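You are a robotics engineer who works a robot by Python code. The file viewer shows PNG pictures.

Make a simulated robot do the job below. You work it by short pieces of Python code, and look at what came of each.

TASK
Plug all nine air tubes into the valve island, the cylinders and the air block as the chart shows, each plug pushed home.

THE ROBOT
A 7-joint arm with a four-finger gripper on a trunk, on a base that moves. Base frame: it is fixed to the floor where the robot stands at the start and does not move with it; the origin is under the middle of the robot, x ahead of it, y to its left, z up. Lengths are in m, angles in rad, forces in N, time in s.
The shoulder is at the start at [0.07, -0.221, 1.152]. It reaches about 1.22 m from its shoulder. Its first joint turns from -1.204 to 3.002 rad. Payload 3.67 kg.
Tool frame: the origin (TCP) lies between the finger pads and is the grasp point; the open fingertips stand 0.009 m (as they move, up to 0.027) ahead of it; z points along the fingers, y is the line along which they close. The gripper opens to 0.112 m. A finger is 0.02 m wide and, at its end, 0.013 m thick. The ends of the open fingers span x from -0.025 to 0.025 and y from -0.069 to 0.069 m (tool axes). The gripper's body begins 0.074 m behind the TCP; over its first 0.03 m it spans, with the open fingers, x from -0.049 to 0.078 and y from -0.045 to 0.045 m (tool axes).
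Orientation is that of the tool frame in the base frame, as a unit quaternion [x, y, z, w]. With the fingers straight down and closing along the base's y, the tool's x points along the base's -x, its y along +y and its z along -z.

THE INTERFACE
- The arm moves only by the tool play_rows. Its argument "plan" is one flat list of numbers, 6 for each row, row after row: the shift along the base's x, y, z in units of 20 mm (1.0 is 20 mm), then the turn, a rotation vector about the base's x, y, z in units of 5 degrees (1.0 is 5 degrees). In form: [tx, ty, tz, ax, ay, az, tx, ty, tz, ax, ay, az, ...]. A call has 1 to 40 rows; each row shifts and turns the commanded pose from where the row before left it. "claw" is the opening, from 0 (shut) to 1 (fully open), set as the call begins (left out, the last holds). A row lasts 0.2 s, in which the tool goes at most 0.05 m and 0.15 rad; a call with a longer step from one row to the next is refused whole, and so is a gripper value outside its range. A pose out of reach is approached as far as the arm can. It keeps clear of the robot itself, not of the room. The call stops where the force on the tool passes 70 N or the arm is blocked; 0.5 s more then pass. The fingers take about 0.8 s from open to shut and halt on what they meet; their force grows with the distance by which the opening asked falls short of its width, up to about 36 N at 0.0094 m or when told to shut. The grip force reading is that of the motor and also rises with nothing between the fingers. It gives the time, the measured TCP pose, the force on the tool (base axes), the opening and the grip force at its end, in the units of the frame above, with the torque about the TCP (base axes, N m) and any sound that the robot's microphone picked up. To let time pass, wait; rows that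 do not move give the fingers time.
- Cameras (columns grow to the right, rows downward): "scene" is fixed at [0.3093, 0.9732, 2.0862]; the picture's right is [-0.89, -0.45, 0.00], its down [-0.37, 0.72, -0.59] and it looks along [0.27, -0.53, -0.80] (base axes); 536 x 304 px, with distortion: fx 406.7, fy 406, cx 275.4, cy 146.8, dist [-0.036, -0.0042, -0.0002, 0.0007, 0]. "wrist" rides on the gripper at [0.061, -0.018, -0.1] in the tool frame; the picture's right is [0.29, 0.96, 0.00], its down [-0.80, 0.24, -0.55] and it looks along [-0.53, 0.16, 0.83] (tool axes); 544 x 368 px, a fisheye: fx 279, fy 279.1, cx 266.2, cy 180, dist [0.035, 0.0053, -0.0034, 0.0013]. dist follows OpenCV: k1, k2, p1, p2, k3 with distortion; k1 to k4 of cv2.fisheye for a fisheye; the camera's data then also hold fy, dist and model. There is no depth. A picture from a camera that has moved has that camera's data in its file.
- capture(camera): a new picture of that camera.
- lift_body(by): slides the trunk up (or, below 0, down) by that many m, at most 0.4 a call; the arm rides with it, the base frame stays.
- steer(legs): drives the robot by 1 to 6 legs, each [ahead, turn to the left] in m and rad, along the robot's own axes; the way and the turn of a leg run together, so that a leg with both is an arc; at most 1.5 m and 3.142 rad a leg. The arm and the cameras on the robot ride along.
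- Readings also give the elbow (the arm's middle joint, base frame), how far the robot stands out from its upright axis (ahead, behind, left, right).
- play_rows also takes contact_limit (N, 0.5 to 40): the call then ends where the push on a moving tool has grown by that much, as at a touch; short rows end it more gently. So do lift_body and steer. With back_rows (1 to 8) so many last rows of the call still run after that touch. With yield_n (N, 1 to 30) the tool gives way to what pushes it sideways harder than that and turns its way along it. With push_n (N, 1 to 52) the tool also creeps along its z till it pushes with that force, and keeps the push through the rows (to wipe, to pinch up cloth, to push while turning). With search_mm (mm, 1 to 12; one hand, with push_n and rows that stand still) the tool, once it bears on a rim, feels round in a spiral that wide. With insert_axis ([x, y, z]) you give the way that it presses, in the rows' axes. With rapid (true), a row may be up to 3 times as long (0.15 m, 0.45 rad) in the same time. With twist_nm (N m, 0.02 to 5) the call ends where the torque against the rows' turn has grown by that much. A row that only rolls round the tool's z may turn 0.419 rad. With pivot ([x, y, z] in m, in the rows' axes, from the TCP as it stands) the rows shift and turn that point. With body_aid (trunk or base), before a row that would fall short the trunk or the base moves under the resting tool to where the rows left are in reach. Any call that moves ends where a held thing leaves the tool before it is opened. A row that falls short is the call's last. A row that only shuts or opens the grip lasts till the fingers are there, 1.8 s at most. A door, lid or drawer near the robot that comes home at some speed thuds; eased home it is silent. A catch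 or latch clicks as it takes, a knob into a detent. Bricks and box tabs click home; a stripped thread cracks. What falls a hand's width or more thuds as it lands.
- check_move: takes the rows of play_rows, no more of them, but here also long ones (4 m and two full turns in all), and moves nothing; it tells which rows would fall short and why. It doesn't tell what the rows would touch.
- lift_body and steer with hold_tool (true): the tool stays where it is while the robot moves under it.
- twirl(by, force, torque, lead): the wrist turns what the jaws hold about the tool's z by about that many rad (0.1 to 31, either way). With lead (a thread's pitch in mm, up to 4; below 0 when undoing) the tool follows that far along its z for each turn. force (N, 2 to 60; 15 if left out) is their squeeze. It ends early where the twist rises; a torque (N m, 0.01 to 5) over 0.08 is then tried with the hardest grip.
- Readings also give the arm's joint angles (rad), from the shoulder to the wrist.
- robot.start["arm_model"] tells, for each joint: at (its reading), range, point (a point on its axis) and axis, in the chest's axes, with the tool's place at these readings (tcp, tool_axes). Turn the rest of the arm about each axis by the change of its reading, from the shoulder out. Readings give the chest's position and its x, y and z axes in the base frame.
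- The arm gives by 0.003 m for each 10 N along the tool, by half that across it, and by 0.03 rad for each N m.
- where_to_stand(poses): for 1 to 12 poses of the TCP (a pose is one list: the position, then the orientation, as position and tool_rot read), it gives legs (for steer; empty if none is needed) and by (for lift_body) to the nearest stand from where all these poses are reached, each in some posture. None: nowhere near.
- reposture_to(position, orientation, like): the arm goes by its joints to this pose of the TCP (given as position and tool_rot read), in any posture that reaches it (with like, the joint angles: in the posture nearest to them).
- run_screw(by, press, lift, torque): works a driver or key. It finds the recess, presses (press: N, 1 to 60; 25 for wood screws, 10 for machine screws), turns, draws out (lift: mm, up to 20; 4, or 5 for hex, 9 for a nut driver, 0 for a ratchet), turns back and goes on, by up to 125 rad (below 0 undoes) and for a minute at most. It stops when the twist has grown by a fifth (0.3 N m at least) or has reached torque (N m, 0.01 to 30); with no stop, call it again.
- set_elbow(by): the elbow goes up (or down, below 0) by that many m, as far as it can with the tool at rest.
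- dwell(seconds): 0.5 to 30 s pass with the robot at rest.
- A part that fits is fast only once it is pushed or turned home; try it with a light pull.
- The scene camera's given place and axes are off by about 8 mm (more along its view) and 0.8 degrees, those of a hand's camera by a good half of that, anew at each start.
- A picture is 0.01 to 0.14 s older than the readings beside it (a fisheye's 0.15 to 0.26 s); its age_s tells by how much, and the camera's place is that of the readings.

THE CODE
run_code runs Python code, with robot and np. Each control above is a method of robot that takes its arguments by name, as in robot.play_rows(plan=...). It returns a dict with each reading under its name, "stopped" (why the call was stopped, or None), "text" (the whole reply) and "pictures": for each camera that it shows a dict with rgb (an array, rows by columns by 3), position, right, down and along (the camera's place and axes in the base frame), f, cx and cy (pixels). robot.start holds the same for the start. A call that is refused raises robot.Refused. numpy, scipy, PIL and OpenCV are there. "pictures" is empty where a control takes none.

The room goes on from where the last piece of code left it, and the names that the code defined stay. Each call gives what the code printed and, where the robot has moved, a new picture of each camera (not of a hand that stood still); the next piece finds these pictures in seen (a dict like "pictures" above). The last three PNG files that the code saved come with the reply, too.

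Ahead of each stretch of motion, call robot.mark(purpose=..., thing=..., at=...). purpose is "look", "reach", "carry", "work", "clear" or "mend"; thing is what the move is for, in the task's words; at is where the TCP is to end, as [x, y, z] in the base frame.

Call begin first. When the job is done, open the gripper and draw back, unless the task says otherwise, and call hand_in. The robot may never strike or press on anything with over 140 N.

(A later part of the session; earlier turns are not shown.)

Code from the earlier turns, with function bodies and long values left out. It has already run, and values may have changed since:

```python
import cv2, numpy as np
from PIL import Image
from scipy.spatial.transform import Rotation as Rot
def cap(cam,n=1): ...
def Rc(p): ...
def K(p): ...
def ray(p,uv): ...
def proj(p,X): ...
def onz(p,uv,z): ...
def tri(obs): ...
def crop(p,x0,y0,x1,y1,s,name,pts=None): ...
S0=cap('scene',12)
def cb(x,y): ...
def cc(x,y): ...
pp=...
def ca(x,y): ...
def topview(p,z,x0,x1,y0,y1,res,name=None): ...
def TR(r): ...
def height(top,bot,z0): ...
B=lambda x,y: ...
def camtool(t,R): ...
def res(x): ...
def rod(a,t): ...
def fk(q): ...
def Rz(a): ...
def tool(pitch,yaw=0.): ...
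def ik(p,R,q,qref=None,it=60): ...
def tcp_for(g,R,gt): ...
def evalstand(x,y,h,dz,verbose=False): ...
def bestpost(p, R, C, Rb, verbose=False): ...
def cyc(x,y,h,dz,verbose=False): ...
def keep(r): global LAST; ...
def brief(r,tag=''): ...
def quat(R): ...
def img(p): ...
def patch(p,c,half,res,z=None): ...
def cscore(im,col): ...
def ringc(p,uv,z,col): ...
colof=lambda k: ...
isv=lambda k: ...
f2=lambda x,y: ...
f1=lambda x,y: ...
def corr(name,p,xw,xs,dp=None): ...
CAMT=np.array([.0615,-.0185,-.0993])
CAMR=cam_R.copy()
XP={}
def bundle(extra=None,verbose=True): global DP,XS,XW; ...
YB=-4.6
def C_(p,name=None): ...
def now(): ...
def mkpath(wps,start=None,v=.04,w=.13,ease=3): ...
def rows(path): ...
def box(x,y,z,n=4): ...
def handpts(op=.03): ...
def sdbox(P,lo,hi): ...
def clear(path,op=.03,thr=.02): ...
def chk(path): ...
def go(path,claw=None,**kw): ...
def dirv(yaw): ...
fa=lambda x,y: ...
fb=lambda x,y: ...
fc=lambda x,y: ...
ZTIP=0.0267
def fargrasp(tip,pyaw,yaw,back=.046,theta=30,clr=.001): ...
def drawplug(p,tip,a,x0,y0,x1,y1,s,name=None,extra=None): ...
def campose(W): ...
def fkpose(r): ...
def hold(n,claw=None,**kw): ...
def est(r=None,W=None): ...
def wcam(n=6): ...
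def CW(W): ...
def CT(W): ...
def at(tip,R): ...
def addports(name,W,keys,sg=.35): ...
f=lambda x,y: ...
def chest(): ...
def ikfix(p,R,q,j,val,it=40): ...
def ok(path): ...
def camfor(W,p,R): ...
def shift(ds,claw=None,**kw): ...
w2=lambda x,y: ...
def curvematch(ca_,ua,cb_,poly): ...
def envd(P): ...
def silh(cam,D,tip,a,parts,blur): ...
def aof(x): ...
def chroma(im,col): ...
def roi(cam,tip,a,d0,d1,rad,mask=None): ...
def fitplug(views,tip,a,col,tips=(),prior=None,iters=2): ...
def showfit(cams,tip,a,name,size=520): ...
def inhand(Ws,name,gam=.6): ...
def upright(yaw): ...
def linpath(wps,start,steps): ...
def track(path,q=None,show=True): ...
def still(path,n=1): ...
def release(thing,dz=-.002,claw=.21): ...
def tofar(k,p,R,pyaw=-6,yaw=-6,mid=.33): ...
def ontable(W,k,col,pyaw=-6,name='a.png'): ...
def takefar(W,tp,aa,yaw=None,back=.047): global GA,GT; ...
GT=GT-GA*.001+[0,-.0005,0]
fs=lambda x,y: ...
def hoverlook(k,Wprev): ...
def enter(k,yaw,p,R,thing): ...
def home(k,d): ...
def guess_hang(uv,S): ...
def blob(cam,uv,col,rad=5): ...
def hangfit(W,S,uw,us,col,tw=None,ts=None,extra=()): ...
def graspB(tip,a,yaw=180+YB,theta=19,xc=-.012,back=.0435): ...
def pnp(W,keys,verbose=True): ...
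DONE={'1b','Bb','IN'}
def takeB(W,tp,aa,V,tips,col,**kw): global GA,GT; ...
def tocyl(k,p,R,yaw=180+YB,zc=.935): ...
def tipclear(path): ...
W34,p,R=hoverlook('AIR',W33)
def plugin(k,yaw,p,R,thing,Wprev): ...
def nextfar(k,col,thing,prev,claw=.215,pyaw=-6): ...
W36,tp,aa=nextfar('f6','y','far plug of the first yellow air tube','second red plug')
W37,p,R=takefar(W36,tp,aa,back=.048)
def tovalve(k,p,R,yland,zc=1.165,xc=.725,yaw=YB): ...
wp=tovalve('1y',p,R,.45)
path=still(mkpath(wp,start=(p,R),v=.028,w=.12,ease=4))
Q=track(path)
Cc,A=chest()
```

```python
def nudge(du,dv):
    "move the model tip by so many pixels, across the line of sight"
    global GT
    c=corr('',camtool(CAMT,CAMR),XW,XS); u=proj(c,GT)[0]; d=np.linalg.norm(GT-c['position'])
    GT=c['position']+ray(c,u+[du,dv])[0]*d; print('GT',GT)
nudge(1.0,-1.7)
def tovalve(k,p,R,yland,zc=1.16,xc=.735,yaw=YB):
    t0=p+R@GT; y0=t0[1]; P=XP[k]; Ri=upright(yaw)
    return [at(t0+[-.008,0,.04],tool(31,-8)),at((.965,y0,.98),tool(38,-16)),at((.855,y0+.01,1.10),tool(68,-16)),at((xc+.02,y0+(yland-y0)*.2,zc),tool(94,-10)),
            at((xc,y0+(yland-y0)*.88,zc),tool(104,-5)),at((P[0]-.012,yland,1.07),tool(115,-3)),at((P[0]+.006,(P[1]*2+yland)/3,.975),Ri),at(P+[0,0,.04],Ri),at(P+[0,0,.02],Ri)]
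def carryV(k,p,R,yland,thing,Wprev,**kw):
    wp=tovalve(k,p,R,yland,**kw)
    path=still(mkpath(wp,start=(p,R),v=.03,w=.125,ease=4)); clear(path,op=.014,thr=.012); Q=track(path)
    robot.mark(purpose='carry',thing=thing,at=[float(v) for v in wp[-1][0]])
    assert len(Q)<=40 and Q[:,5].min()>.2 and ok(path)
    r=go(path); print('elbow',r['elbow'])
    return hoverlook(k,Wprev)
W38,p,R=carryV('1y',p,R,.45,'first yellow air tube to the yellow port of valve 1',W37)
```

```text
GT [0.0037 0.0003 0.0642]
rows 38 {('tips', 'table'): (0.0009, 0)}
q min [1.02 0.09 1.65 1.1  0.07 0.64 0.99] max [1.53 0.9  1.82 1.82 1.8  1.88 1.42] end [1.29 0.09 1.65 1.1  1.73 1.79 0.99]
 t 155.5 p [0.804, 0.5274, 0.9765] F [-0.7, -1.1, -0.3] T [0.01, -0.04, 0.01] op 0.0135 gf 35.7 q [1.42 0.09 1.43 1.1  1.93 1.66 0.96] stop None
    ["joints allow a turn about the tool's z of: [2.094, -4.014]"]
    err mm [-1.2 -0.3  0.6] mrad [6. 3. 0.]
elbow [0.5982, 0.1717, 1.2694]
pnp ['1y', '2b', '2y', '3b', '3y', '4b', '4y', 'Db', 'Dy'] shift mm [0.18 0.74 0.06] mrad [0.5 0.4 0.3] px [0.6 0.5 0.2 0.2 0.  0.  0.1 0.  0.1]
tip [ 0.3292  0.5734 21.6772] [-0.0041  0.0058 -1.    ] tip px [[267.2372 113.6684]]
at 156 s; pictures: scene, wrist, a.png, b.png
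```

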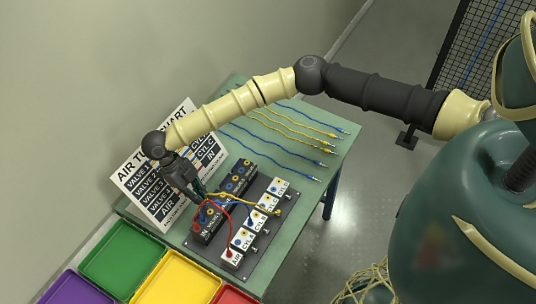

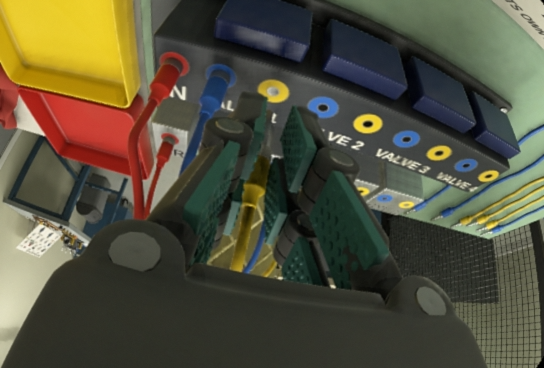

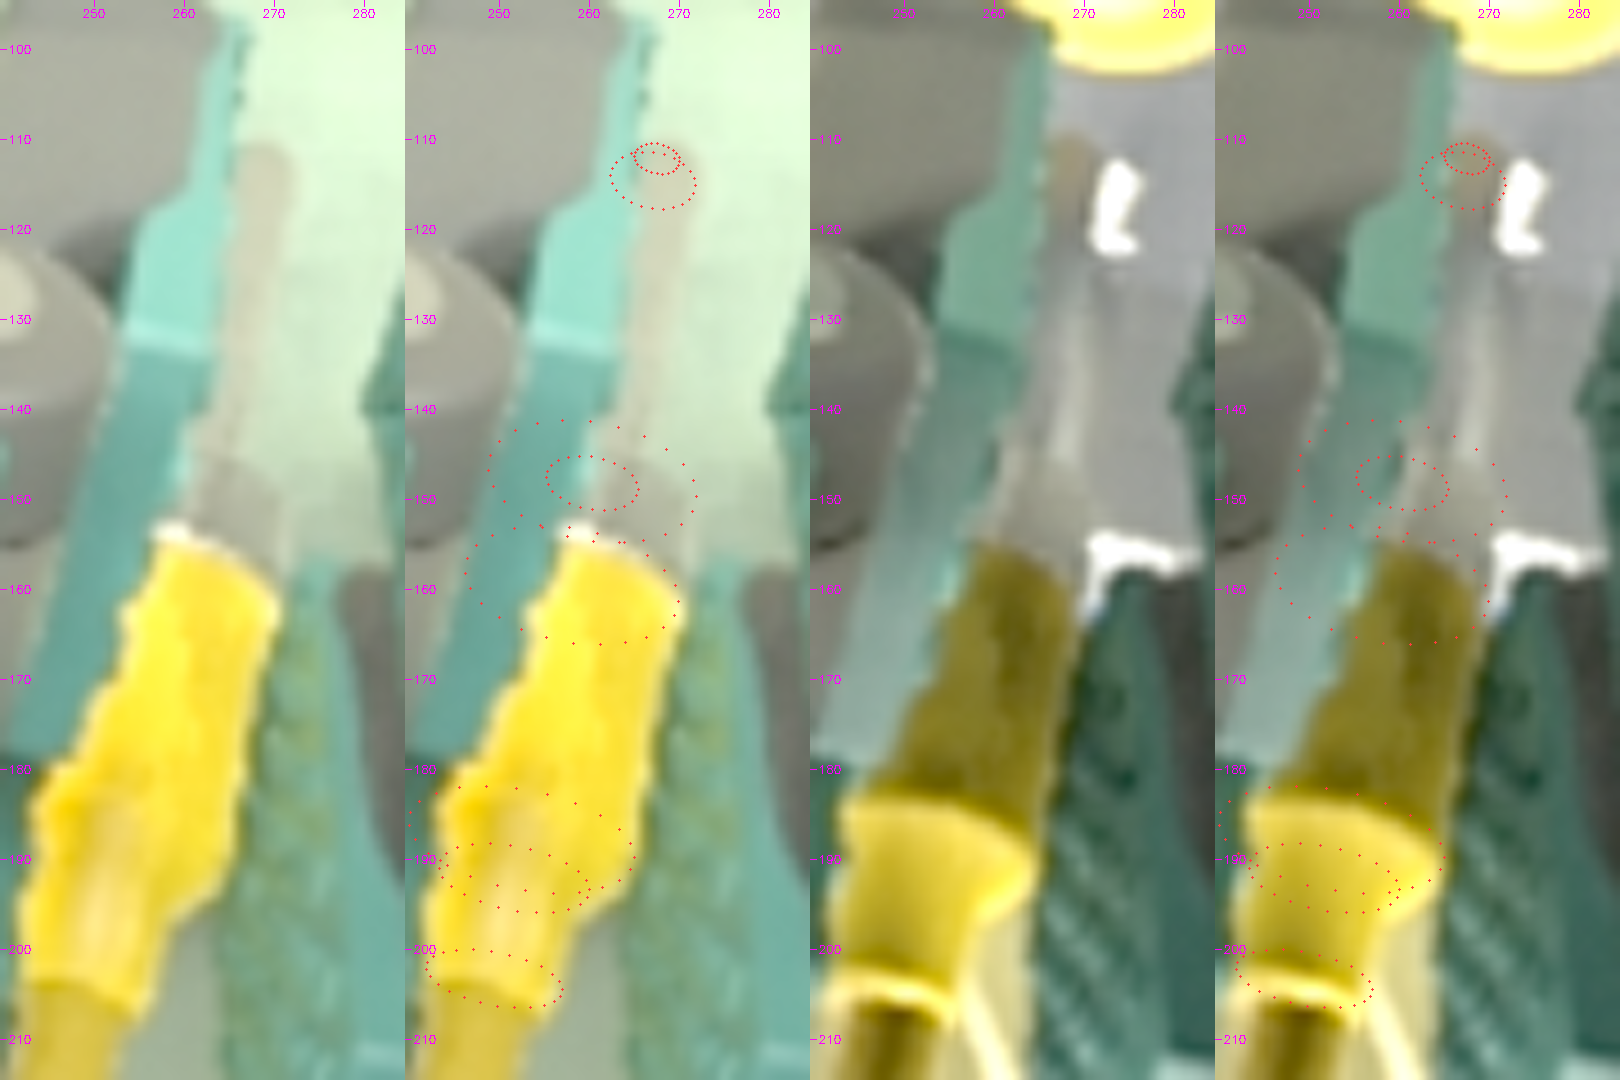

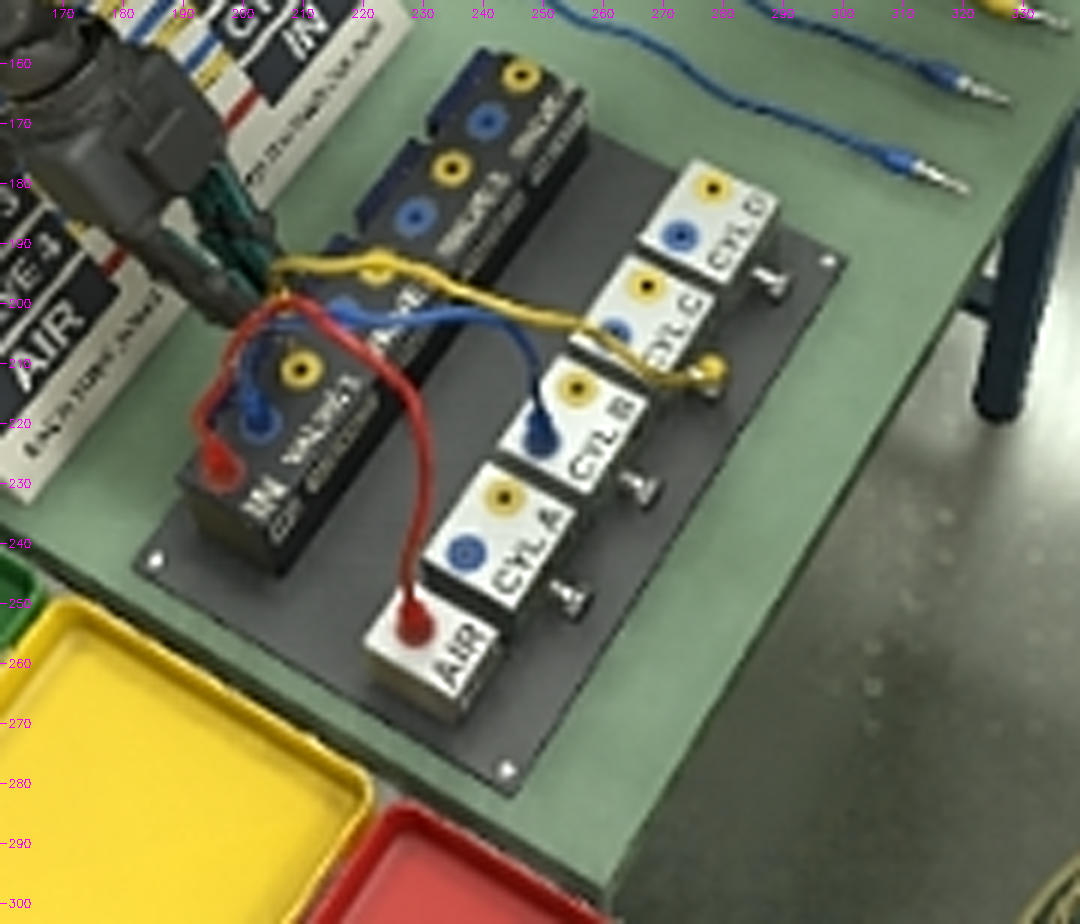

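```python
nudge(0,-.6)
snap,W39,p,R=plugin('1y',YB,p,R,'first yellow plug into the yellow port of valve 1',W38)
S=cap('scene',4); crop(S,160,150,340,304,6,'b.png');
```

```text
GT [0.004  0.0002 0.0643]
 t 157.3 p [0.8039, 0.5289, 0.9452] F [-2.4, 0.3, 3.7] T [0.02, 0.14, -0.04] op 0.0135 gf 35.7 q [1.39 0.07 1.41 1.07 1.92 1.64 0.94] stop None
    ["joints allow a turn about the tool's z of: [2.094, -3.84]"]
    err mm [-1.1  1.2  0. ] mrad [0. 5. 2.]
tip [-1.1785  0.3169 -9.6223]
 t 159.0 p [0.8056, 0.5291, 0.9262] F [0.4, -1.4, 21.9] T [0.06, 0.56, 0.06] op 0.0135 gf 35.8 q [1.36 0.06 1.4  1.03 1.91 1.64 0.91] stop None
    ["joints allow a turn about the tool's z of: [2.094, -3.84]", 'heard: snap']
SNAP tip [ -0.7074   0.5414 -28.4631] corner [36.4101 -2.1653 -6.7708]
 t 159.9 p [0.8039, 0.5293, 0.926] F [0.7, -2.0, -9.0] T [0.01, -0.13, 0.04] op 0.0135 gf 35.8 q [1.37 0.07 1.4  1.06 1.9  1.62 0.93] stop None
    ['mean force: [0.56, -1.11, -8.14]', "joints allow a turn about the tool's z of: [2.094, -3.84]"]
pulled: tip [ -0.6034   0.4296 -28.5157]
at 160 s; pictures: scene, wrist, a.png, b.png
```

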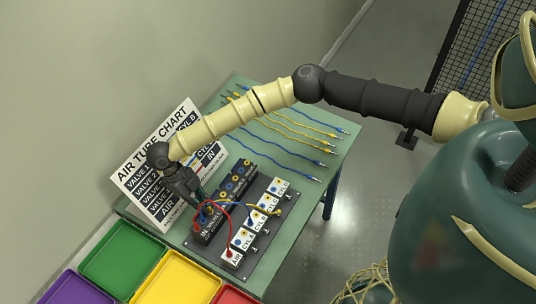

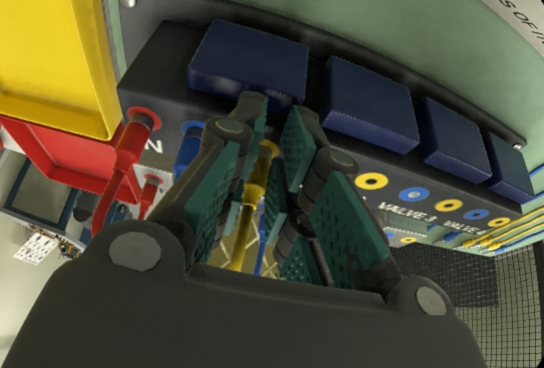

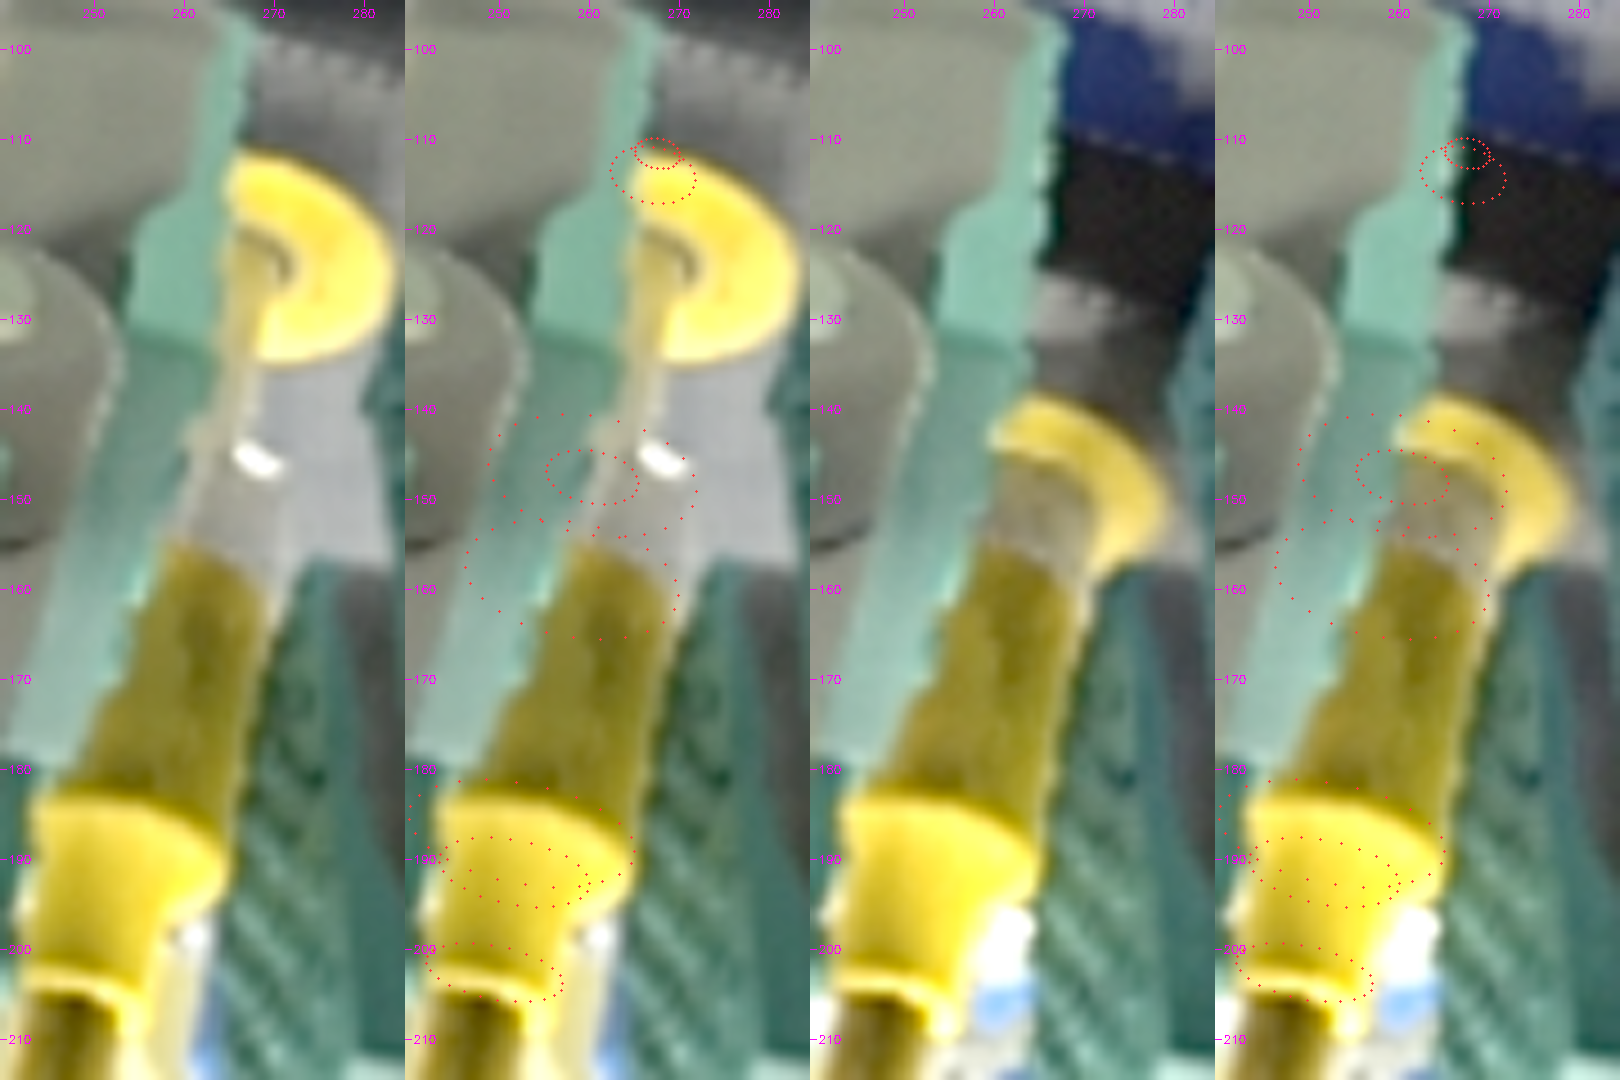

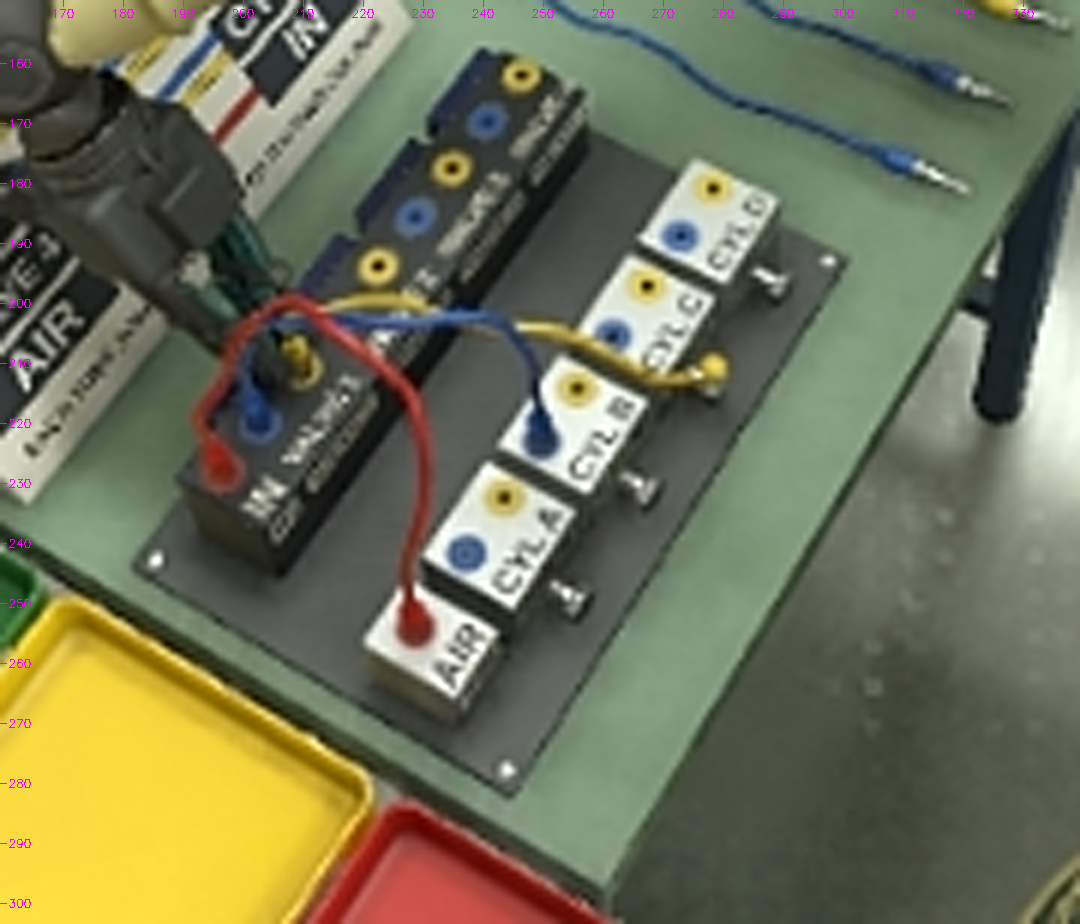

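```python
def tofree(pv,Rb_,thing,prev,claw=.3,zt=1.145):
    release(prev,claw=.2)
    p,R=est()
    robot.mark(purpose='reach',thing=thing,at=[float(v) for v in pv+Rb_[:,2]*.095])
    Rmid=Rot.from_matrix([tool(90,150),Rb_]).mean([.5,.5]).as_matrix()
    wp=[(p-R[:,2]*.06+[.006,0,0],R),((.82,p[1]-.01,zt-.02),tool(110,10)),((.63,(p[1]+pv[1])/2,zt),tool(92,85)),((pv[0]+.012,pv[1],pv[2]+.07),Rmid),(pv,Rb_)]
    path=still(mkpath(wp,start=(p,R),v=.04,w=.145)); clear(path,op=.03,thr=.012); track(path)
    assert ok(path)
    P_,R_=path; n=next(i for i in range(len(P_)) if P_[i][2]>p[2]+.09)
    pl=rows(path)
    # the fingers widen only once they are out from between the neighbouring plugs
    r=go(path)
    return wcam(),cap('scene',6)
S9=cap('scene',6); X_=onz(C_(S9),blob(S9,(278,210.7),'y',3),.865)[0]; print(X_)
Rb_=tool(100,180); pv=X_+[-.035,.025,.125]
W40,S10=tofree(pv,Rb_,'free plug of the first yellow air tube','first yellow plug in valve 1')
crop(W40,130,20,400,290,4.5,'a.png'); crop(S9,250,190,300,230,16,'b.png');
```

```text
[0.5836 0.4177 0.865 ]
 t 160.7 p [0.8039, 0.5288, 0.9292] F [-0.1, 0.0, -0.7] T [-0.05, 0.02, -0.05] op 0.0222 gf 0.1 q [1.37 0.07 1.4  1.06 1.9  1.62 0.93] stop None
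    ["joints allow a turn about the tool's z of: [2.094, -3.84]"]
rows 30 {('tips', 'valve'): (0.0055, 0), ('tips', 'sol'): (0.0066, 0)}
q min [ 1.38  0.04  1.29  0.98  1.14  1.4  -1.42] max [1.64 0.51 1.53 2.28 1.93 1.74 0.92] end [ 1.5   0.49  1.29  2.28  1.14  1.4  -1.42]
 t 167.0 p [0.5479, 0.4423, 0.9882] F [-0.1, 0.0, -0.1] T [-0.02, 0.0, -0.01] op 0.0222 gf 0.2 q [ 1.5   0.49  1.29  2.28  1.14  1.4  -1.43] stop None
    ["joints allow a turn about the tool's z of: [4.712, -1.745]"]
    err mm [-0.7 -0.4 -1.8] mrad [-5. -6.  6.]
at 167 s; pictures: scene, wrist, a.png, b.png
```

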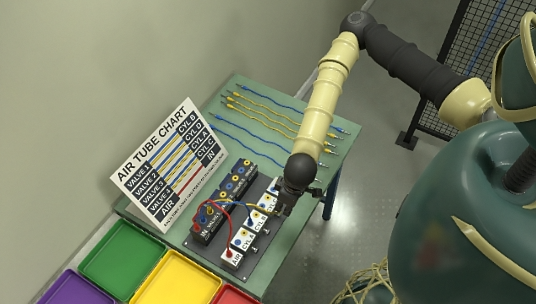

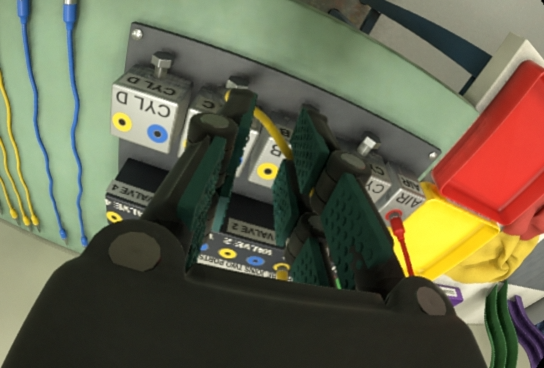

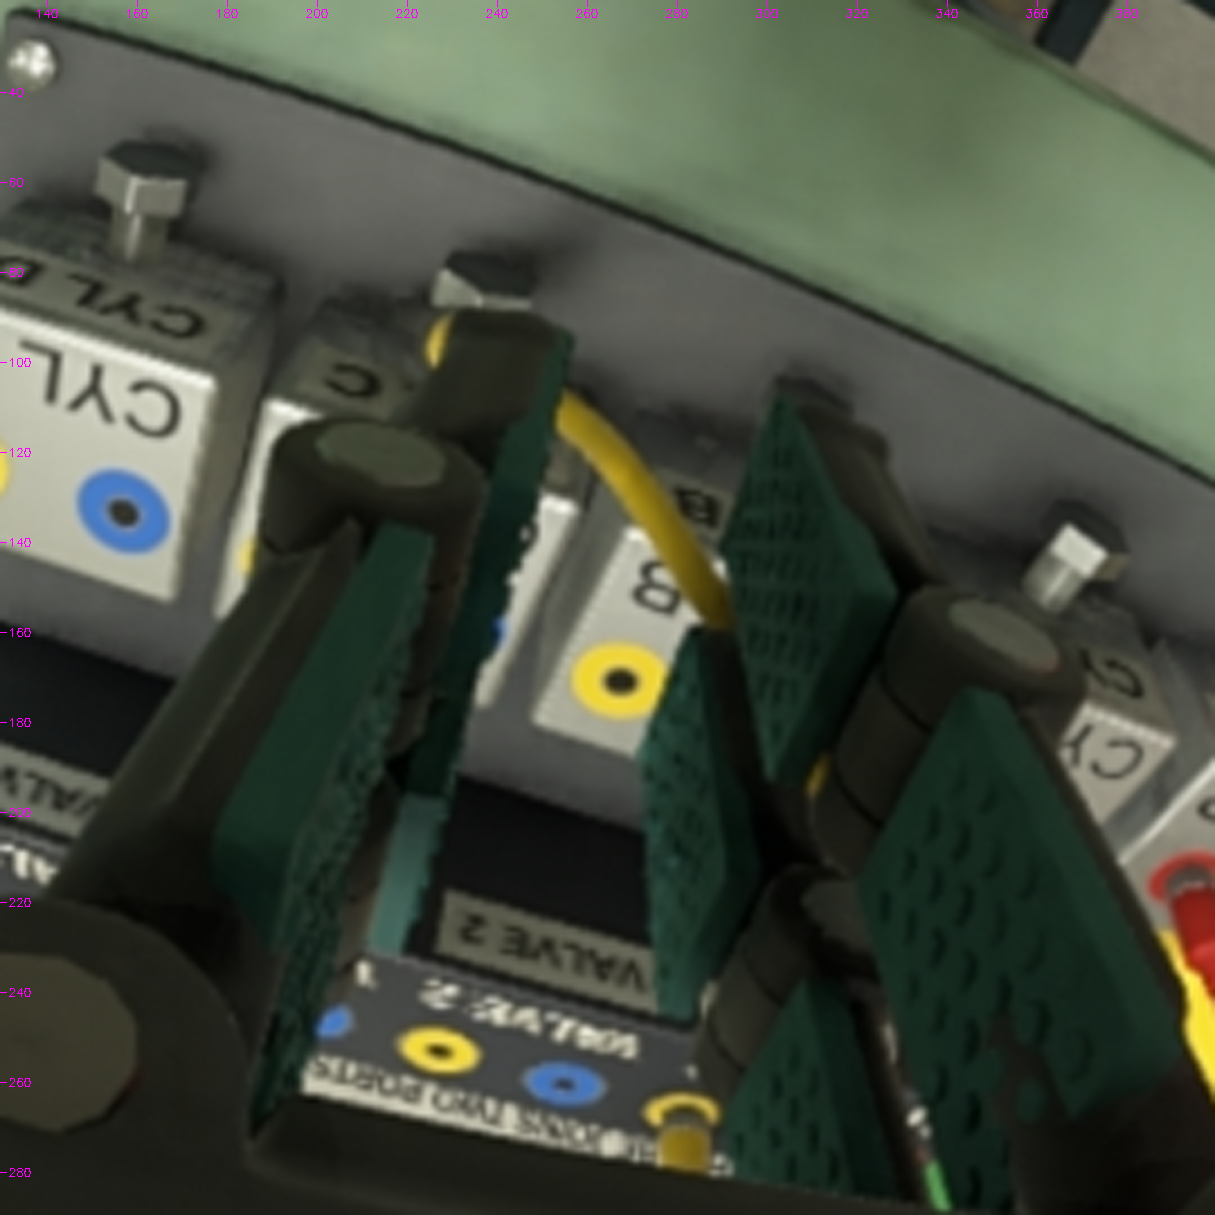

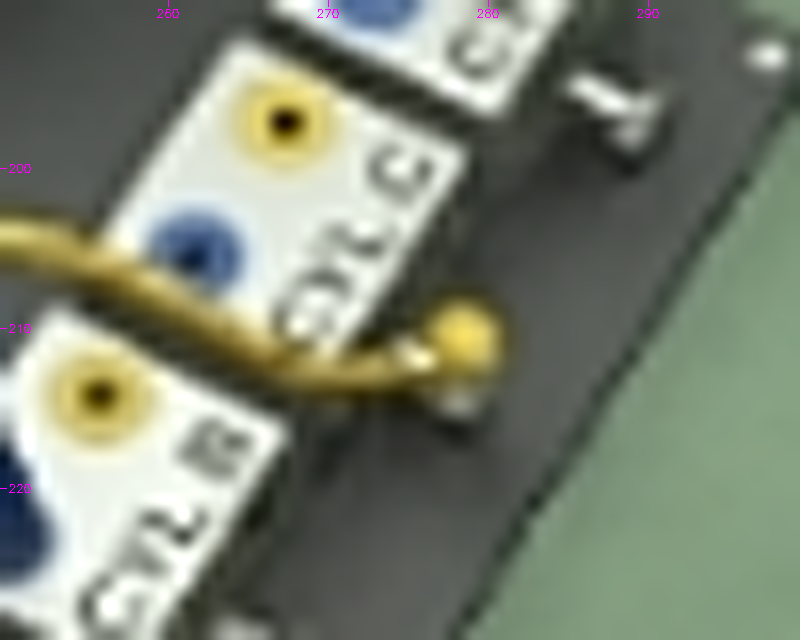

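```python
cw=camfor(W40,*pnp(W40,list(pp))); cs=C_(S9)
m_,e=tri([(cw,np.array([232.5,96])),(cs,np.array([278.3,210.6]))]); print(m_,e)
for uw,us in [((237,84),(277.7,214)),((162,63),(288.7,196.5))]: print('nut',tri([(cw,np.array(uw,float)),(C_(S0),np.array(us,float))]))
a_=np.array([.17,-.42,-.89]); a_/=np.linalg.norm(a_)
pg,Rg=graspB(m_+a_*.046,a_,back=.045); p,R=est(W=W40)
path=still(mkpath([(pg-Rg[:,2]*.07+Rg[:,0]*.012-Rg[:,1]*.004,Rg)],start=(p,R),v=.02,w=.1)); clear(path,op=.045); track(path)
if ok(path): r=go(path,claw=.38)
W41=wcam(); S11=cap('scene',6)
crop(W41,170,30,370,230,6,'a.png');
```

```text
pnp ['2b', '2y', '4y', 'By', 'Db', 'Dy'] shift mm [ 0.07 -0.35  0.06] mrad [-1.3  0.2  0.3] px [0.1 0.1 0.6 0.1 0.1 0.1]
[0.584  0.4159 0.8625] [array([-0.3737,  0.3736]), array([0.0619, 0.1531])]
nut (array([0.5862, 0.4155, 0.8332]), [array([-0.8715,  0.9267]), array([0.1848, 0.3396])])
nut (array([0.5794, 0.3427, 0.8429]), [array([-0.6263,  0.3529]), array([0.0297, 0.2205])])
rows 9 {}
q min [ 1.45  0.15  1.05  2.23  0.88  1.43 -1.4 ] max [ 1.5   0.48  1.28  2.29  1.11  1.88 -1.03] end [ 1.45  0.15  1.05  2.23  0.88  1.88 -1.03]
 t 169.3 p [0.5159, 0.4514, 0.9259] F [-0.4, 0.5, -0.5] T [0.03, -0.03, 0.0] op 0.0422 gf 0.0 q [ 1.53  0.1   0.97  2.23  0.94  1.79 -0.95] stop None
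    ["joints allow a turn about the tool's z of: [4.014, -2.269]"]
    err mm [-0.8  0.1  0.3] mrad [ 1. -0. -0.]
at 170 s; pictures: scene, wrist, a.png
```

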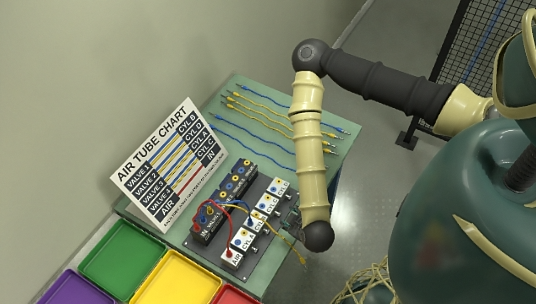

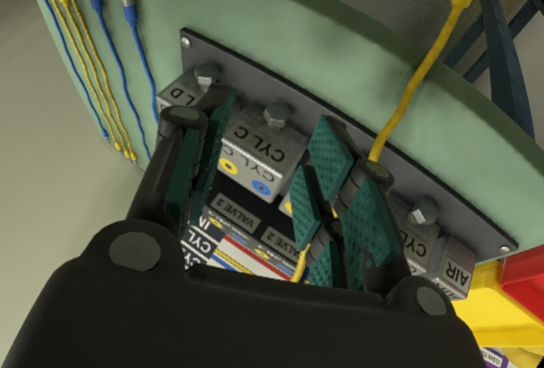

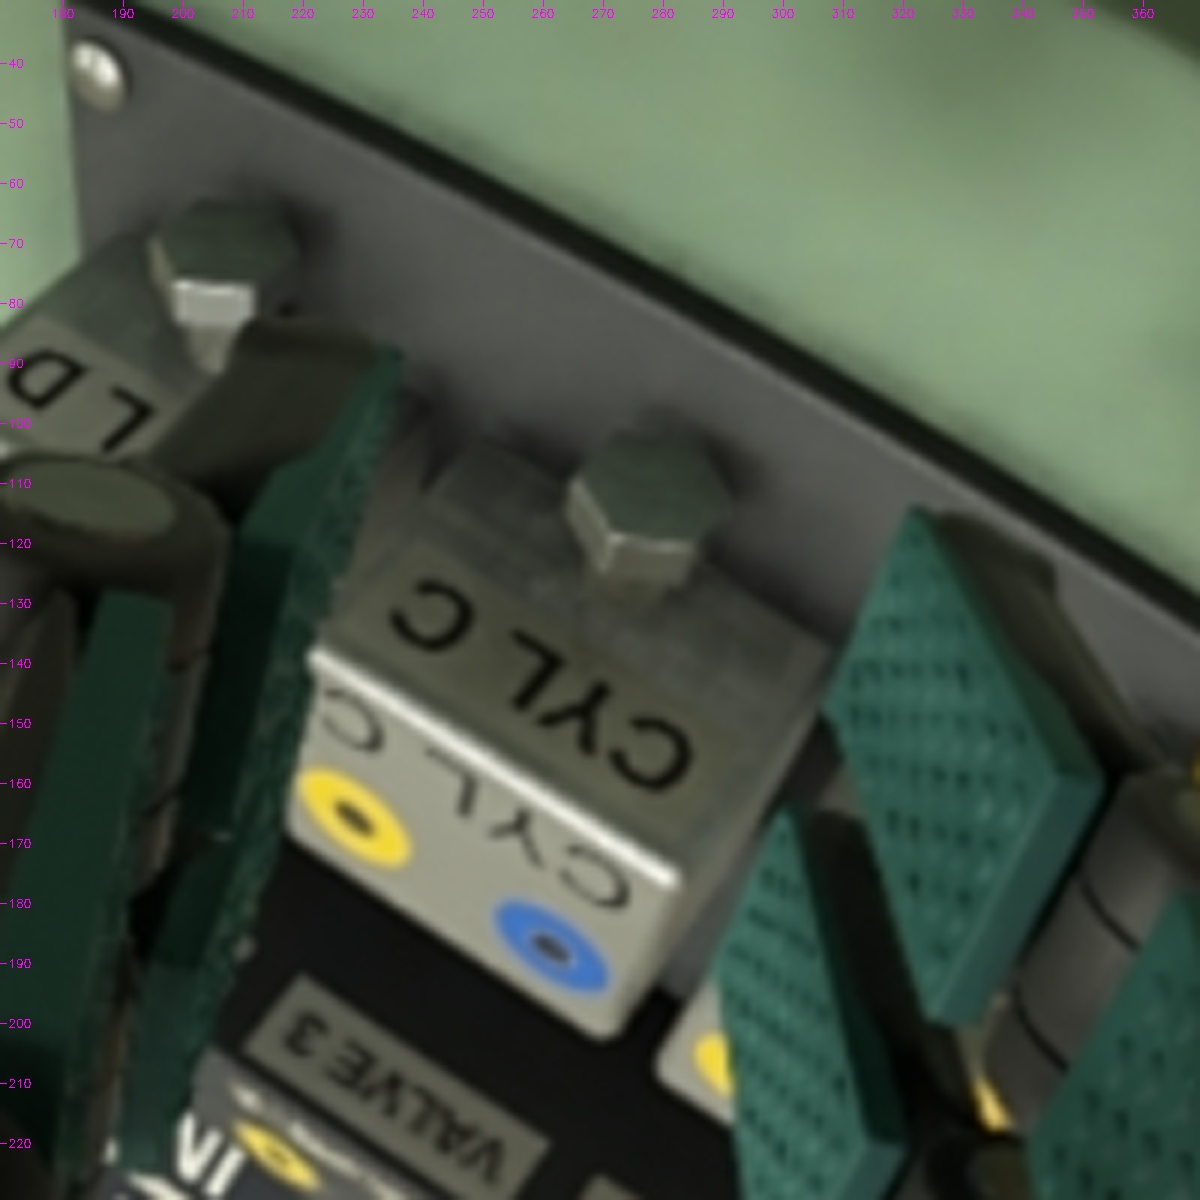

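```python
r=keep(robot.dwell(seconds=0.5))
S11=cap('scene',6); W41=wcam()
uv=blob(S11,(301,260),'y',4); X_=guess_hang(uv,S11); print(uv,X_)
crop(S11,220,180,340,290,9,'a.png'); crop(W41,360,0,520,180,6,'b.png',proj(CW(W41),[X_]));
```

```text
[301.6648 259.6672] [0.4573 0.5011 0.762 ]
at 171 s; pictures: scene, wrist, a.png, b.png
```

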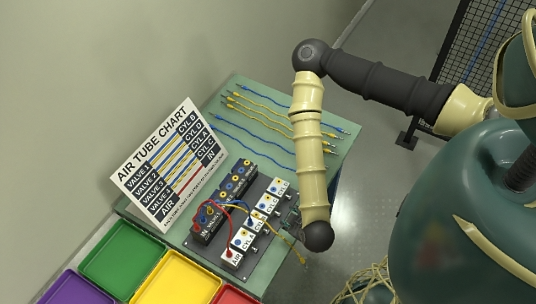

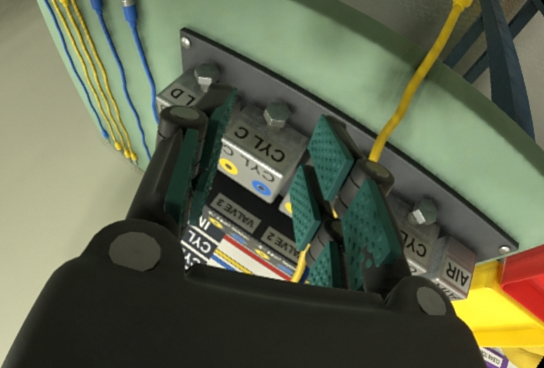

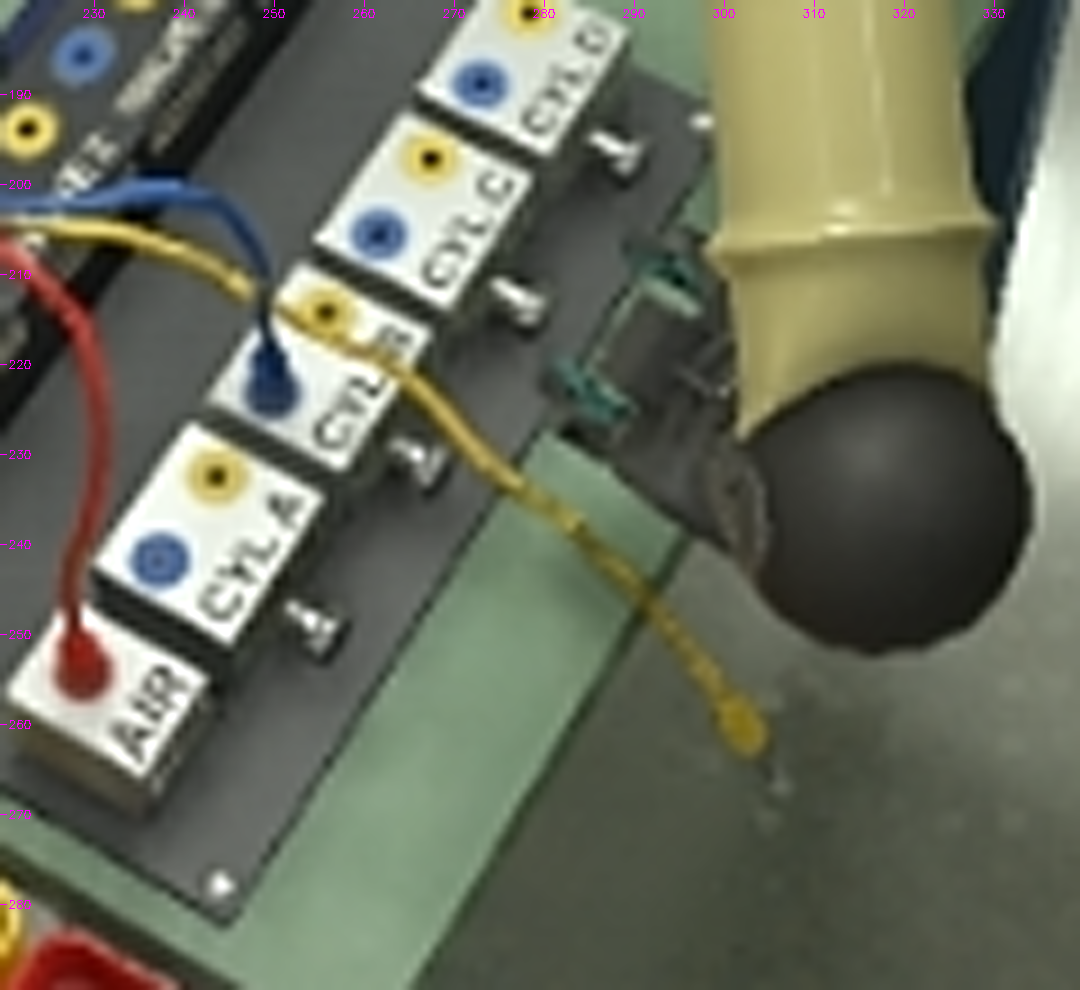

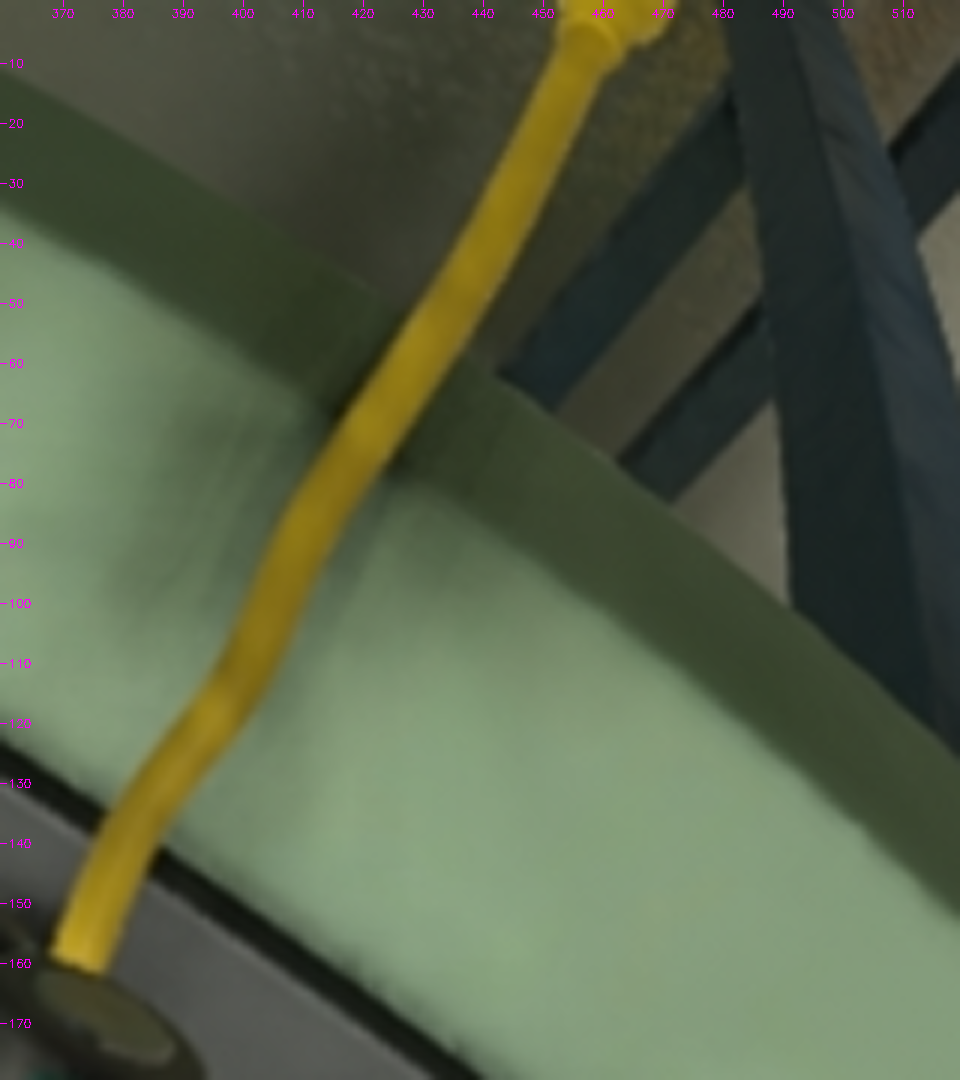

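```python
p,R=est(W=W41)
Rb_=tool(79,177); pv=tcp_for(X_,Rb_,(-.012,0,ZTIP))-Rb_[:,2]*.09
robot.mark(purpose='reach',thing='free plug of the first yellow air tube',at=[float(v) for v in pv+Rb_[:,2]*.09])
Rm=Rot.from_matrix([R,Rb_]).mean().as_matrix()
path=still(mkpath([((.48,.475,.92),Rm),(pv,Rb_)],start=(p,R),v=.025,w=.12)); clear(path,op=.042); track(path)
if ok(path): r=go(path,claw=.32)
W42=wcam(); S12=cap('scene',6)
def viewfree(W,S,X):
    u=proj(CW(W),X)[0].astype(int); v=proj(C_(S),X)[0].astype(int); print(u,v)
    a=crop(W,u[0]-45,max(u[1]-45,0),u[0]+45,max(u[1]-45,0)+90,9,None); y0=min(v[1]-22,304-45); b=crop(S,v[0]-22,y0,v[0]+23,y0+45,18,None)
    o=np.hstack([a,b]); Image.fromarray(np.clip(255*(o/np.percentile(o,99.7))**.8,0,255).astype(np.uint8)).save('a.png')
viewfree(W42,S12,X_)
```

```text
rows 11 {}
q min [ 1.35  0.11  0.98  2.11  0.95  1.27 -1.41] max [ 1.53  0.35  1.19  2.25  1.35  1.77 -0.96] end [ 1.35  0.35  1.19  2.11  1.35  1.27 -1.41]
 t 173.1 p [0.4667, 0.5014, 0.8787] F [0.5, 0.2, 1.7] T [-0.02, 0.01, 0.02] op 0.0365 gf 0.1 q [ 1.41  0.33  1.14  2.12  1.38  1.22 -1.4 ] stop None
    ["joints allow a turn about the tool's z of: [4.538, -1.571]"]
    err mm [-1.   0.9 -0.1] mrad [-3.  6. -4.]
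[261 109] [301 259]
at 173 s; pictures: scene, wrist, a.png
```

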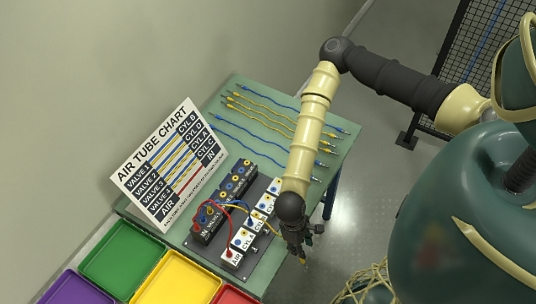

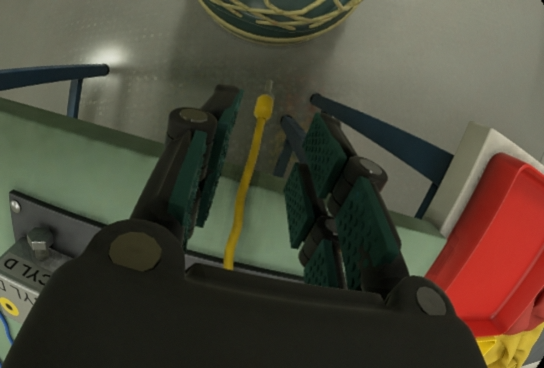

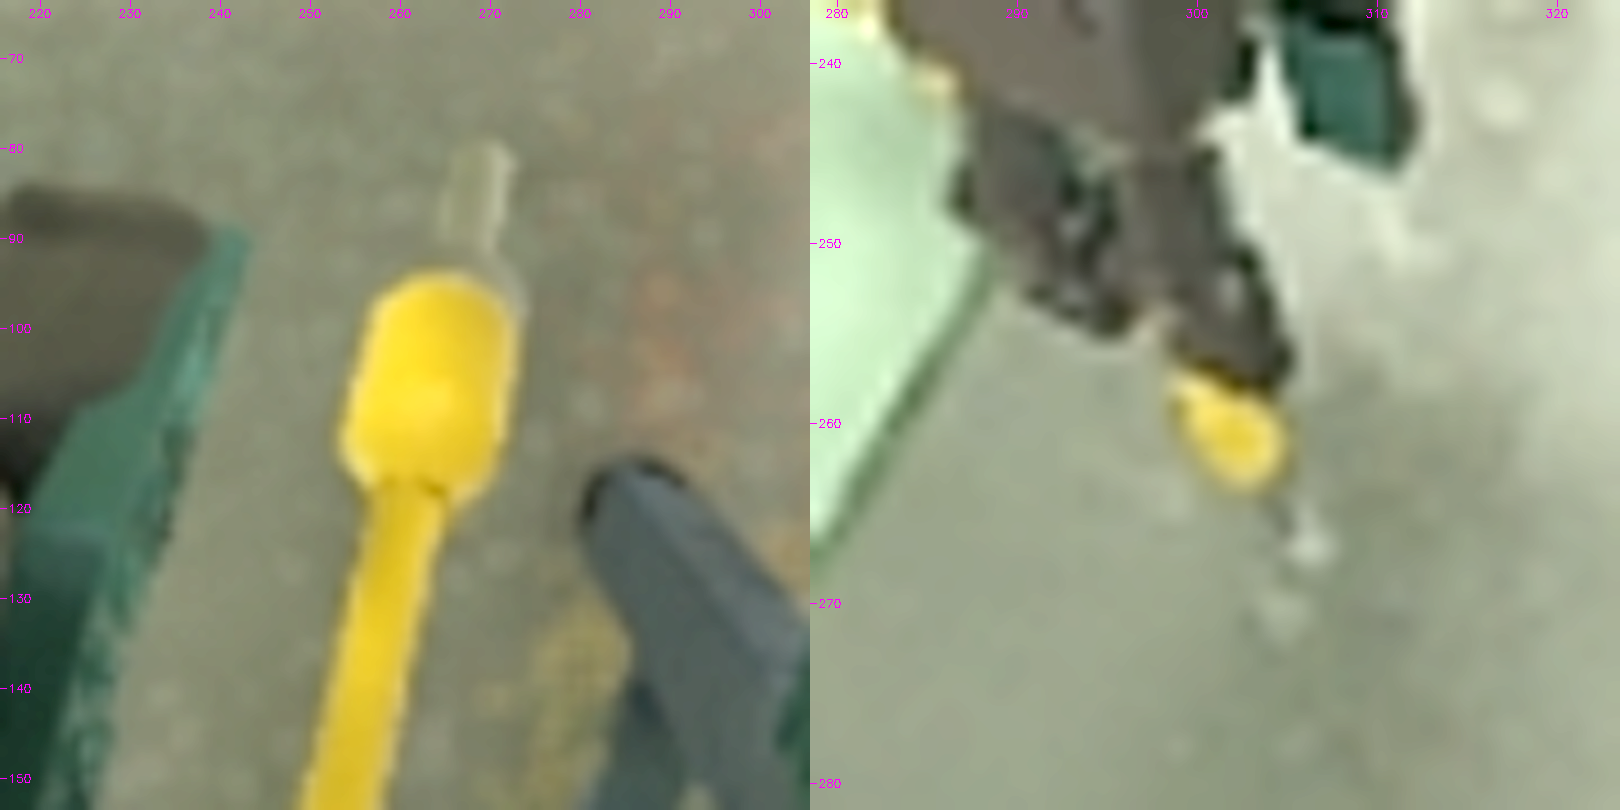

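```python
def approachB(W,tp,aa,V,tips,col,**kw):
    pg,Rg=graspB(tp+[0,0,-.003],aa,**kw); p,R=est(W['r'],W)
    path=still(mkpath([(pg-Rg[:,2]*.055+Rg[:,0]*.004,Rg),(pg-Rg[:,2]*.016,Rg)],start=(p,R),v=.02)); clear(path,op=.034,thr=.012)
    assert ok(path); r=go(path,claw=.31)
    Wn=wcam(); cw2=CW(Wn)
    tp2,aa2=fitplug(V+[(cw2,None)],tp,aa,col,tips=tips)
    showfit([V[0][0],cw2,V[1][0]],tp2,aa2,'b.png',530); return Wn,tp2,aa2
tp,aa,V,tips=hangfit(W42,S11,(263,106),(301.7,259.7),'y',(268.8,82.6),(306,266.2))
W43,tp2,aa2=approachB(W42,tp,aa,V,tips,'y',back=.045)
```

```text
pnp: too few ports
mid [0.456  0.5009 0.7613] [array([-0.3764,  1.6311]), array([0.374, 0.218])]
tipL [0.4368 0.5038 0.7291] [array([-0.1185,  1.7886]), array([0.4758, 0.1676])] 0.037617543462180165
tip [0.435  0.5037 0.7213] a [-0.4543  0.042  -0.8899] tilt 62.9 az 174.7 sd mm [0.2 0.1 0.9] deg [0.5 0.3]
rows 8 {}
 t 174.8 p [0.4487, 0.5021, 0.8043] F [-0.5, -0.9, -0.1] T [0.02, -0.01, 0.0] op 0.0344 gf 0.1 q [ 1.32  0.3   1.06  2.08  1.19  1.16 -1.31] stop None
    ["joints allow a turn about the tool's z of: [4.887, -2.269]"]
    err mm [-0.9  0.1  2. ] mrad [-0. -2.  4.]
tip [0.4356 0.505  0.7155] a [-0.4292  0.0528 -0.9016] tilt 64.4 az 173.0 sd mm [0.1 0.1 0.5] deg [0.4 0.2]
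at 175 s; pictures: scene, wrist, a.png, b.png
```

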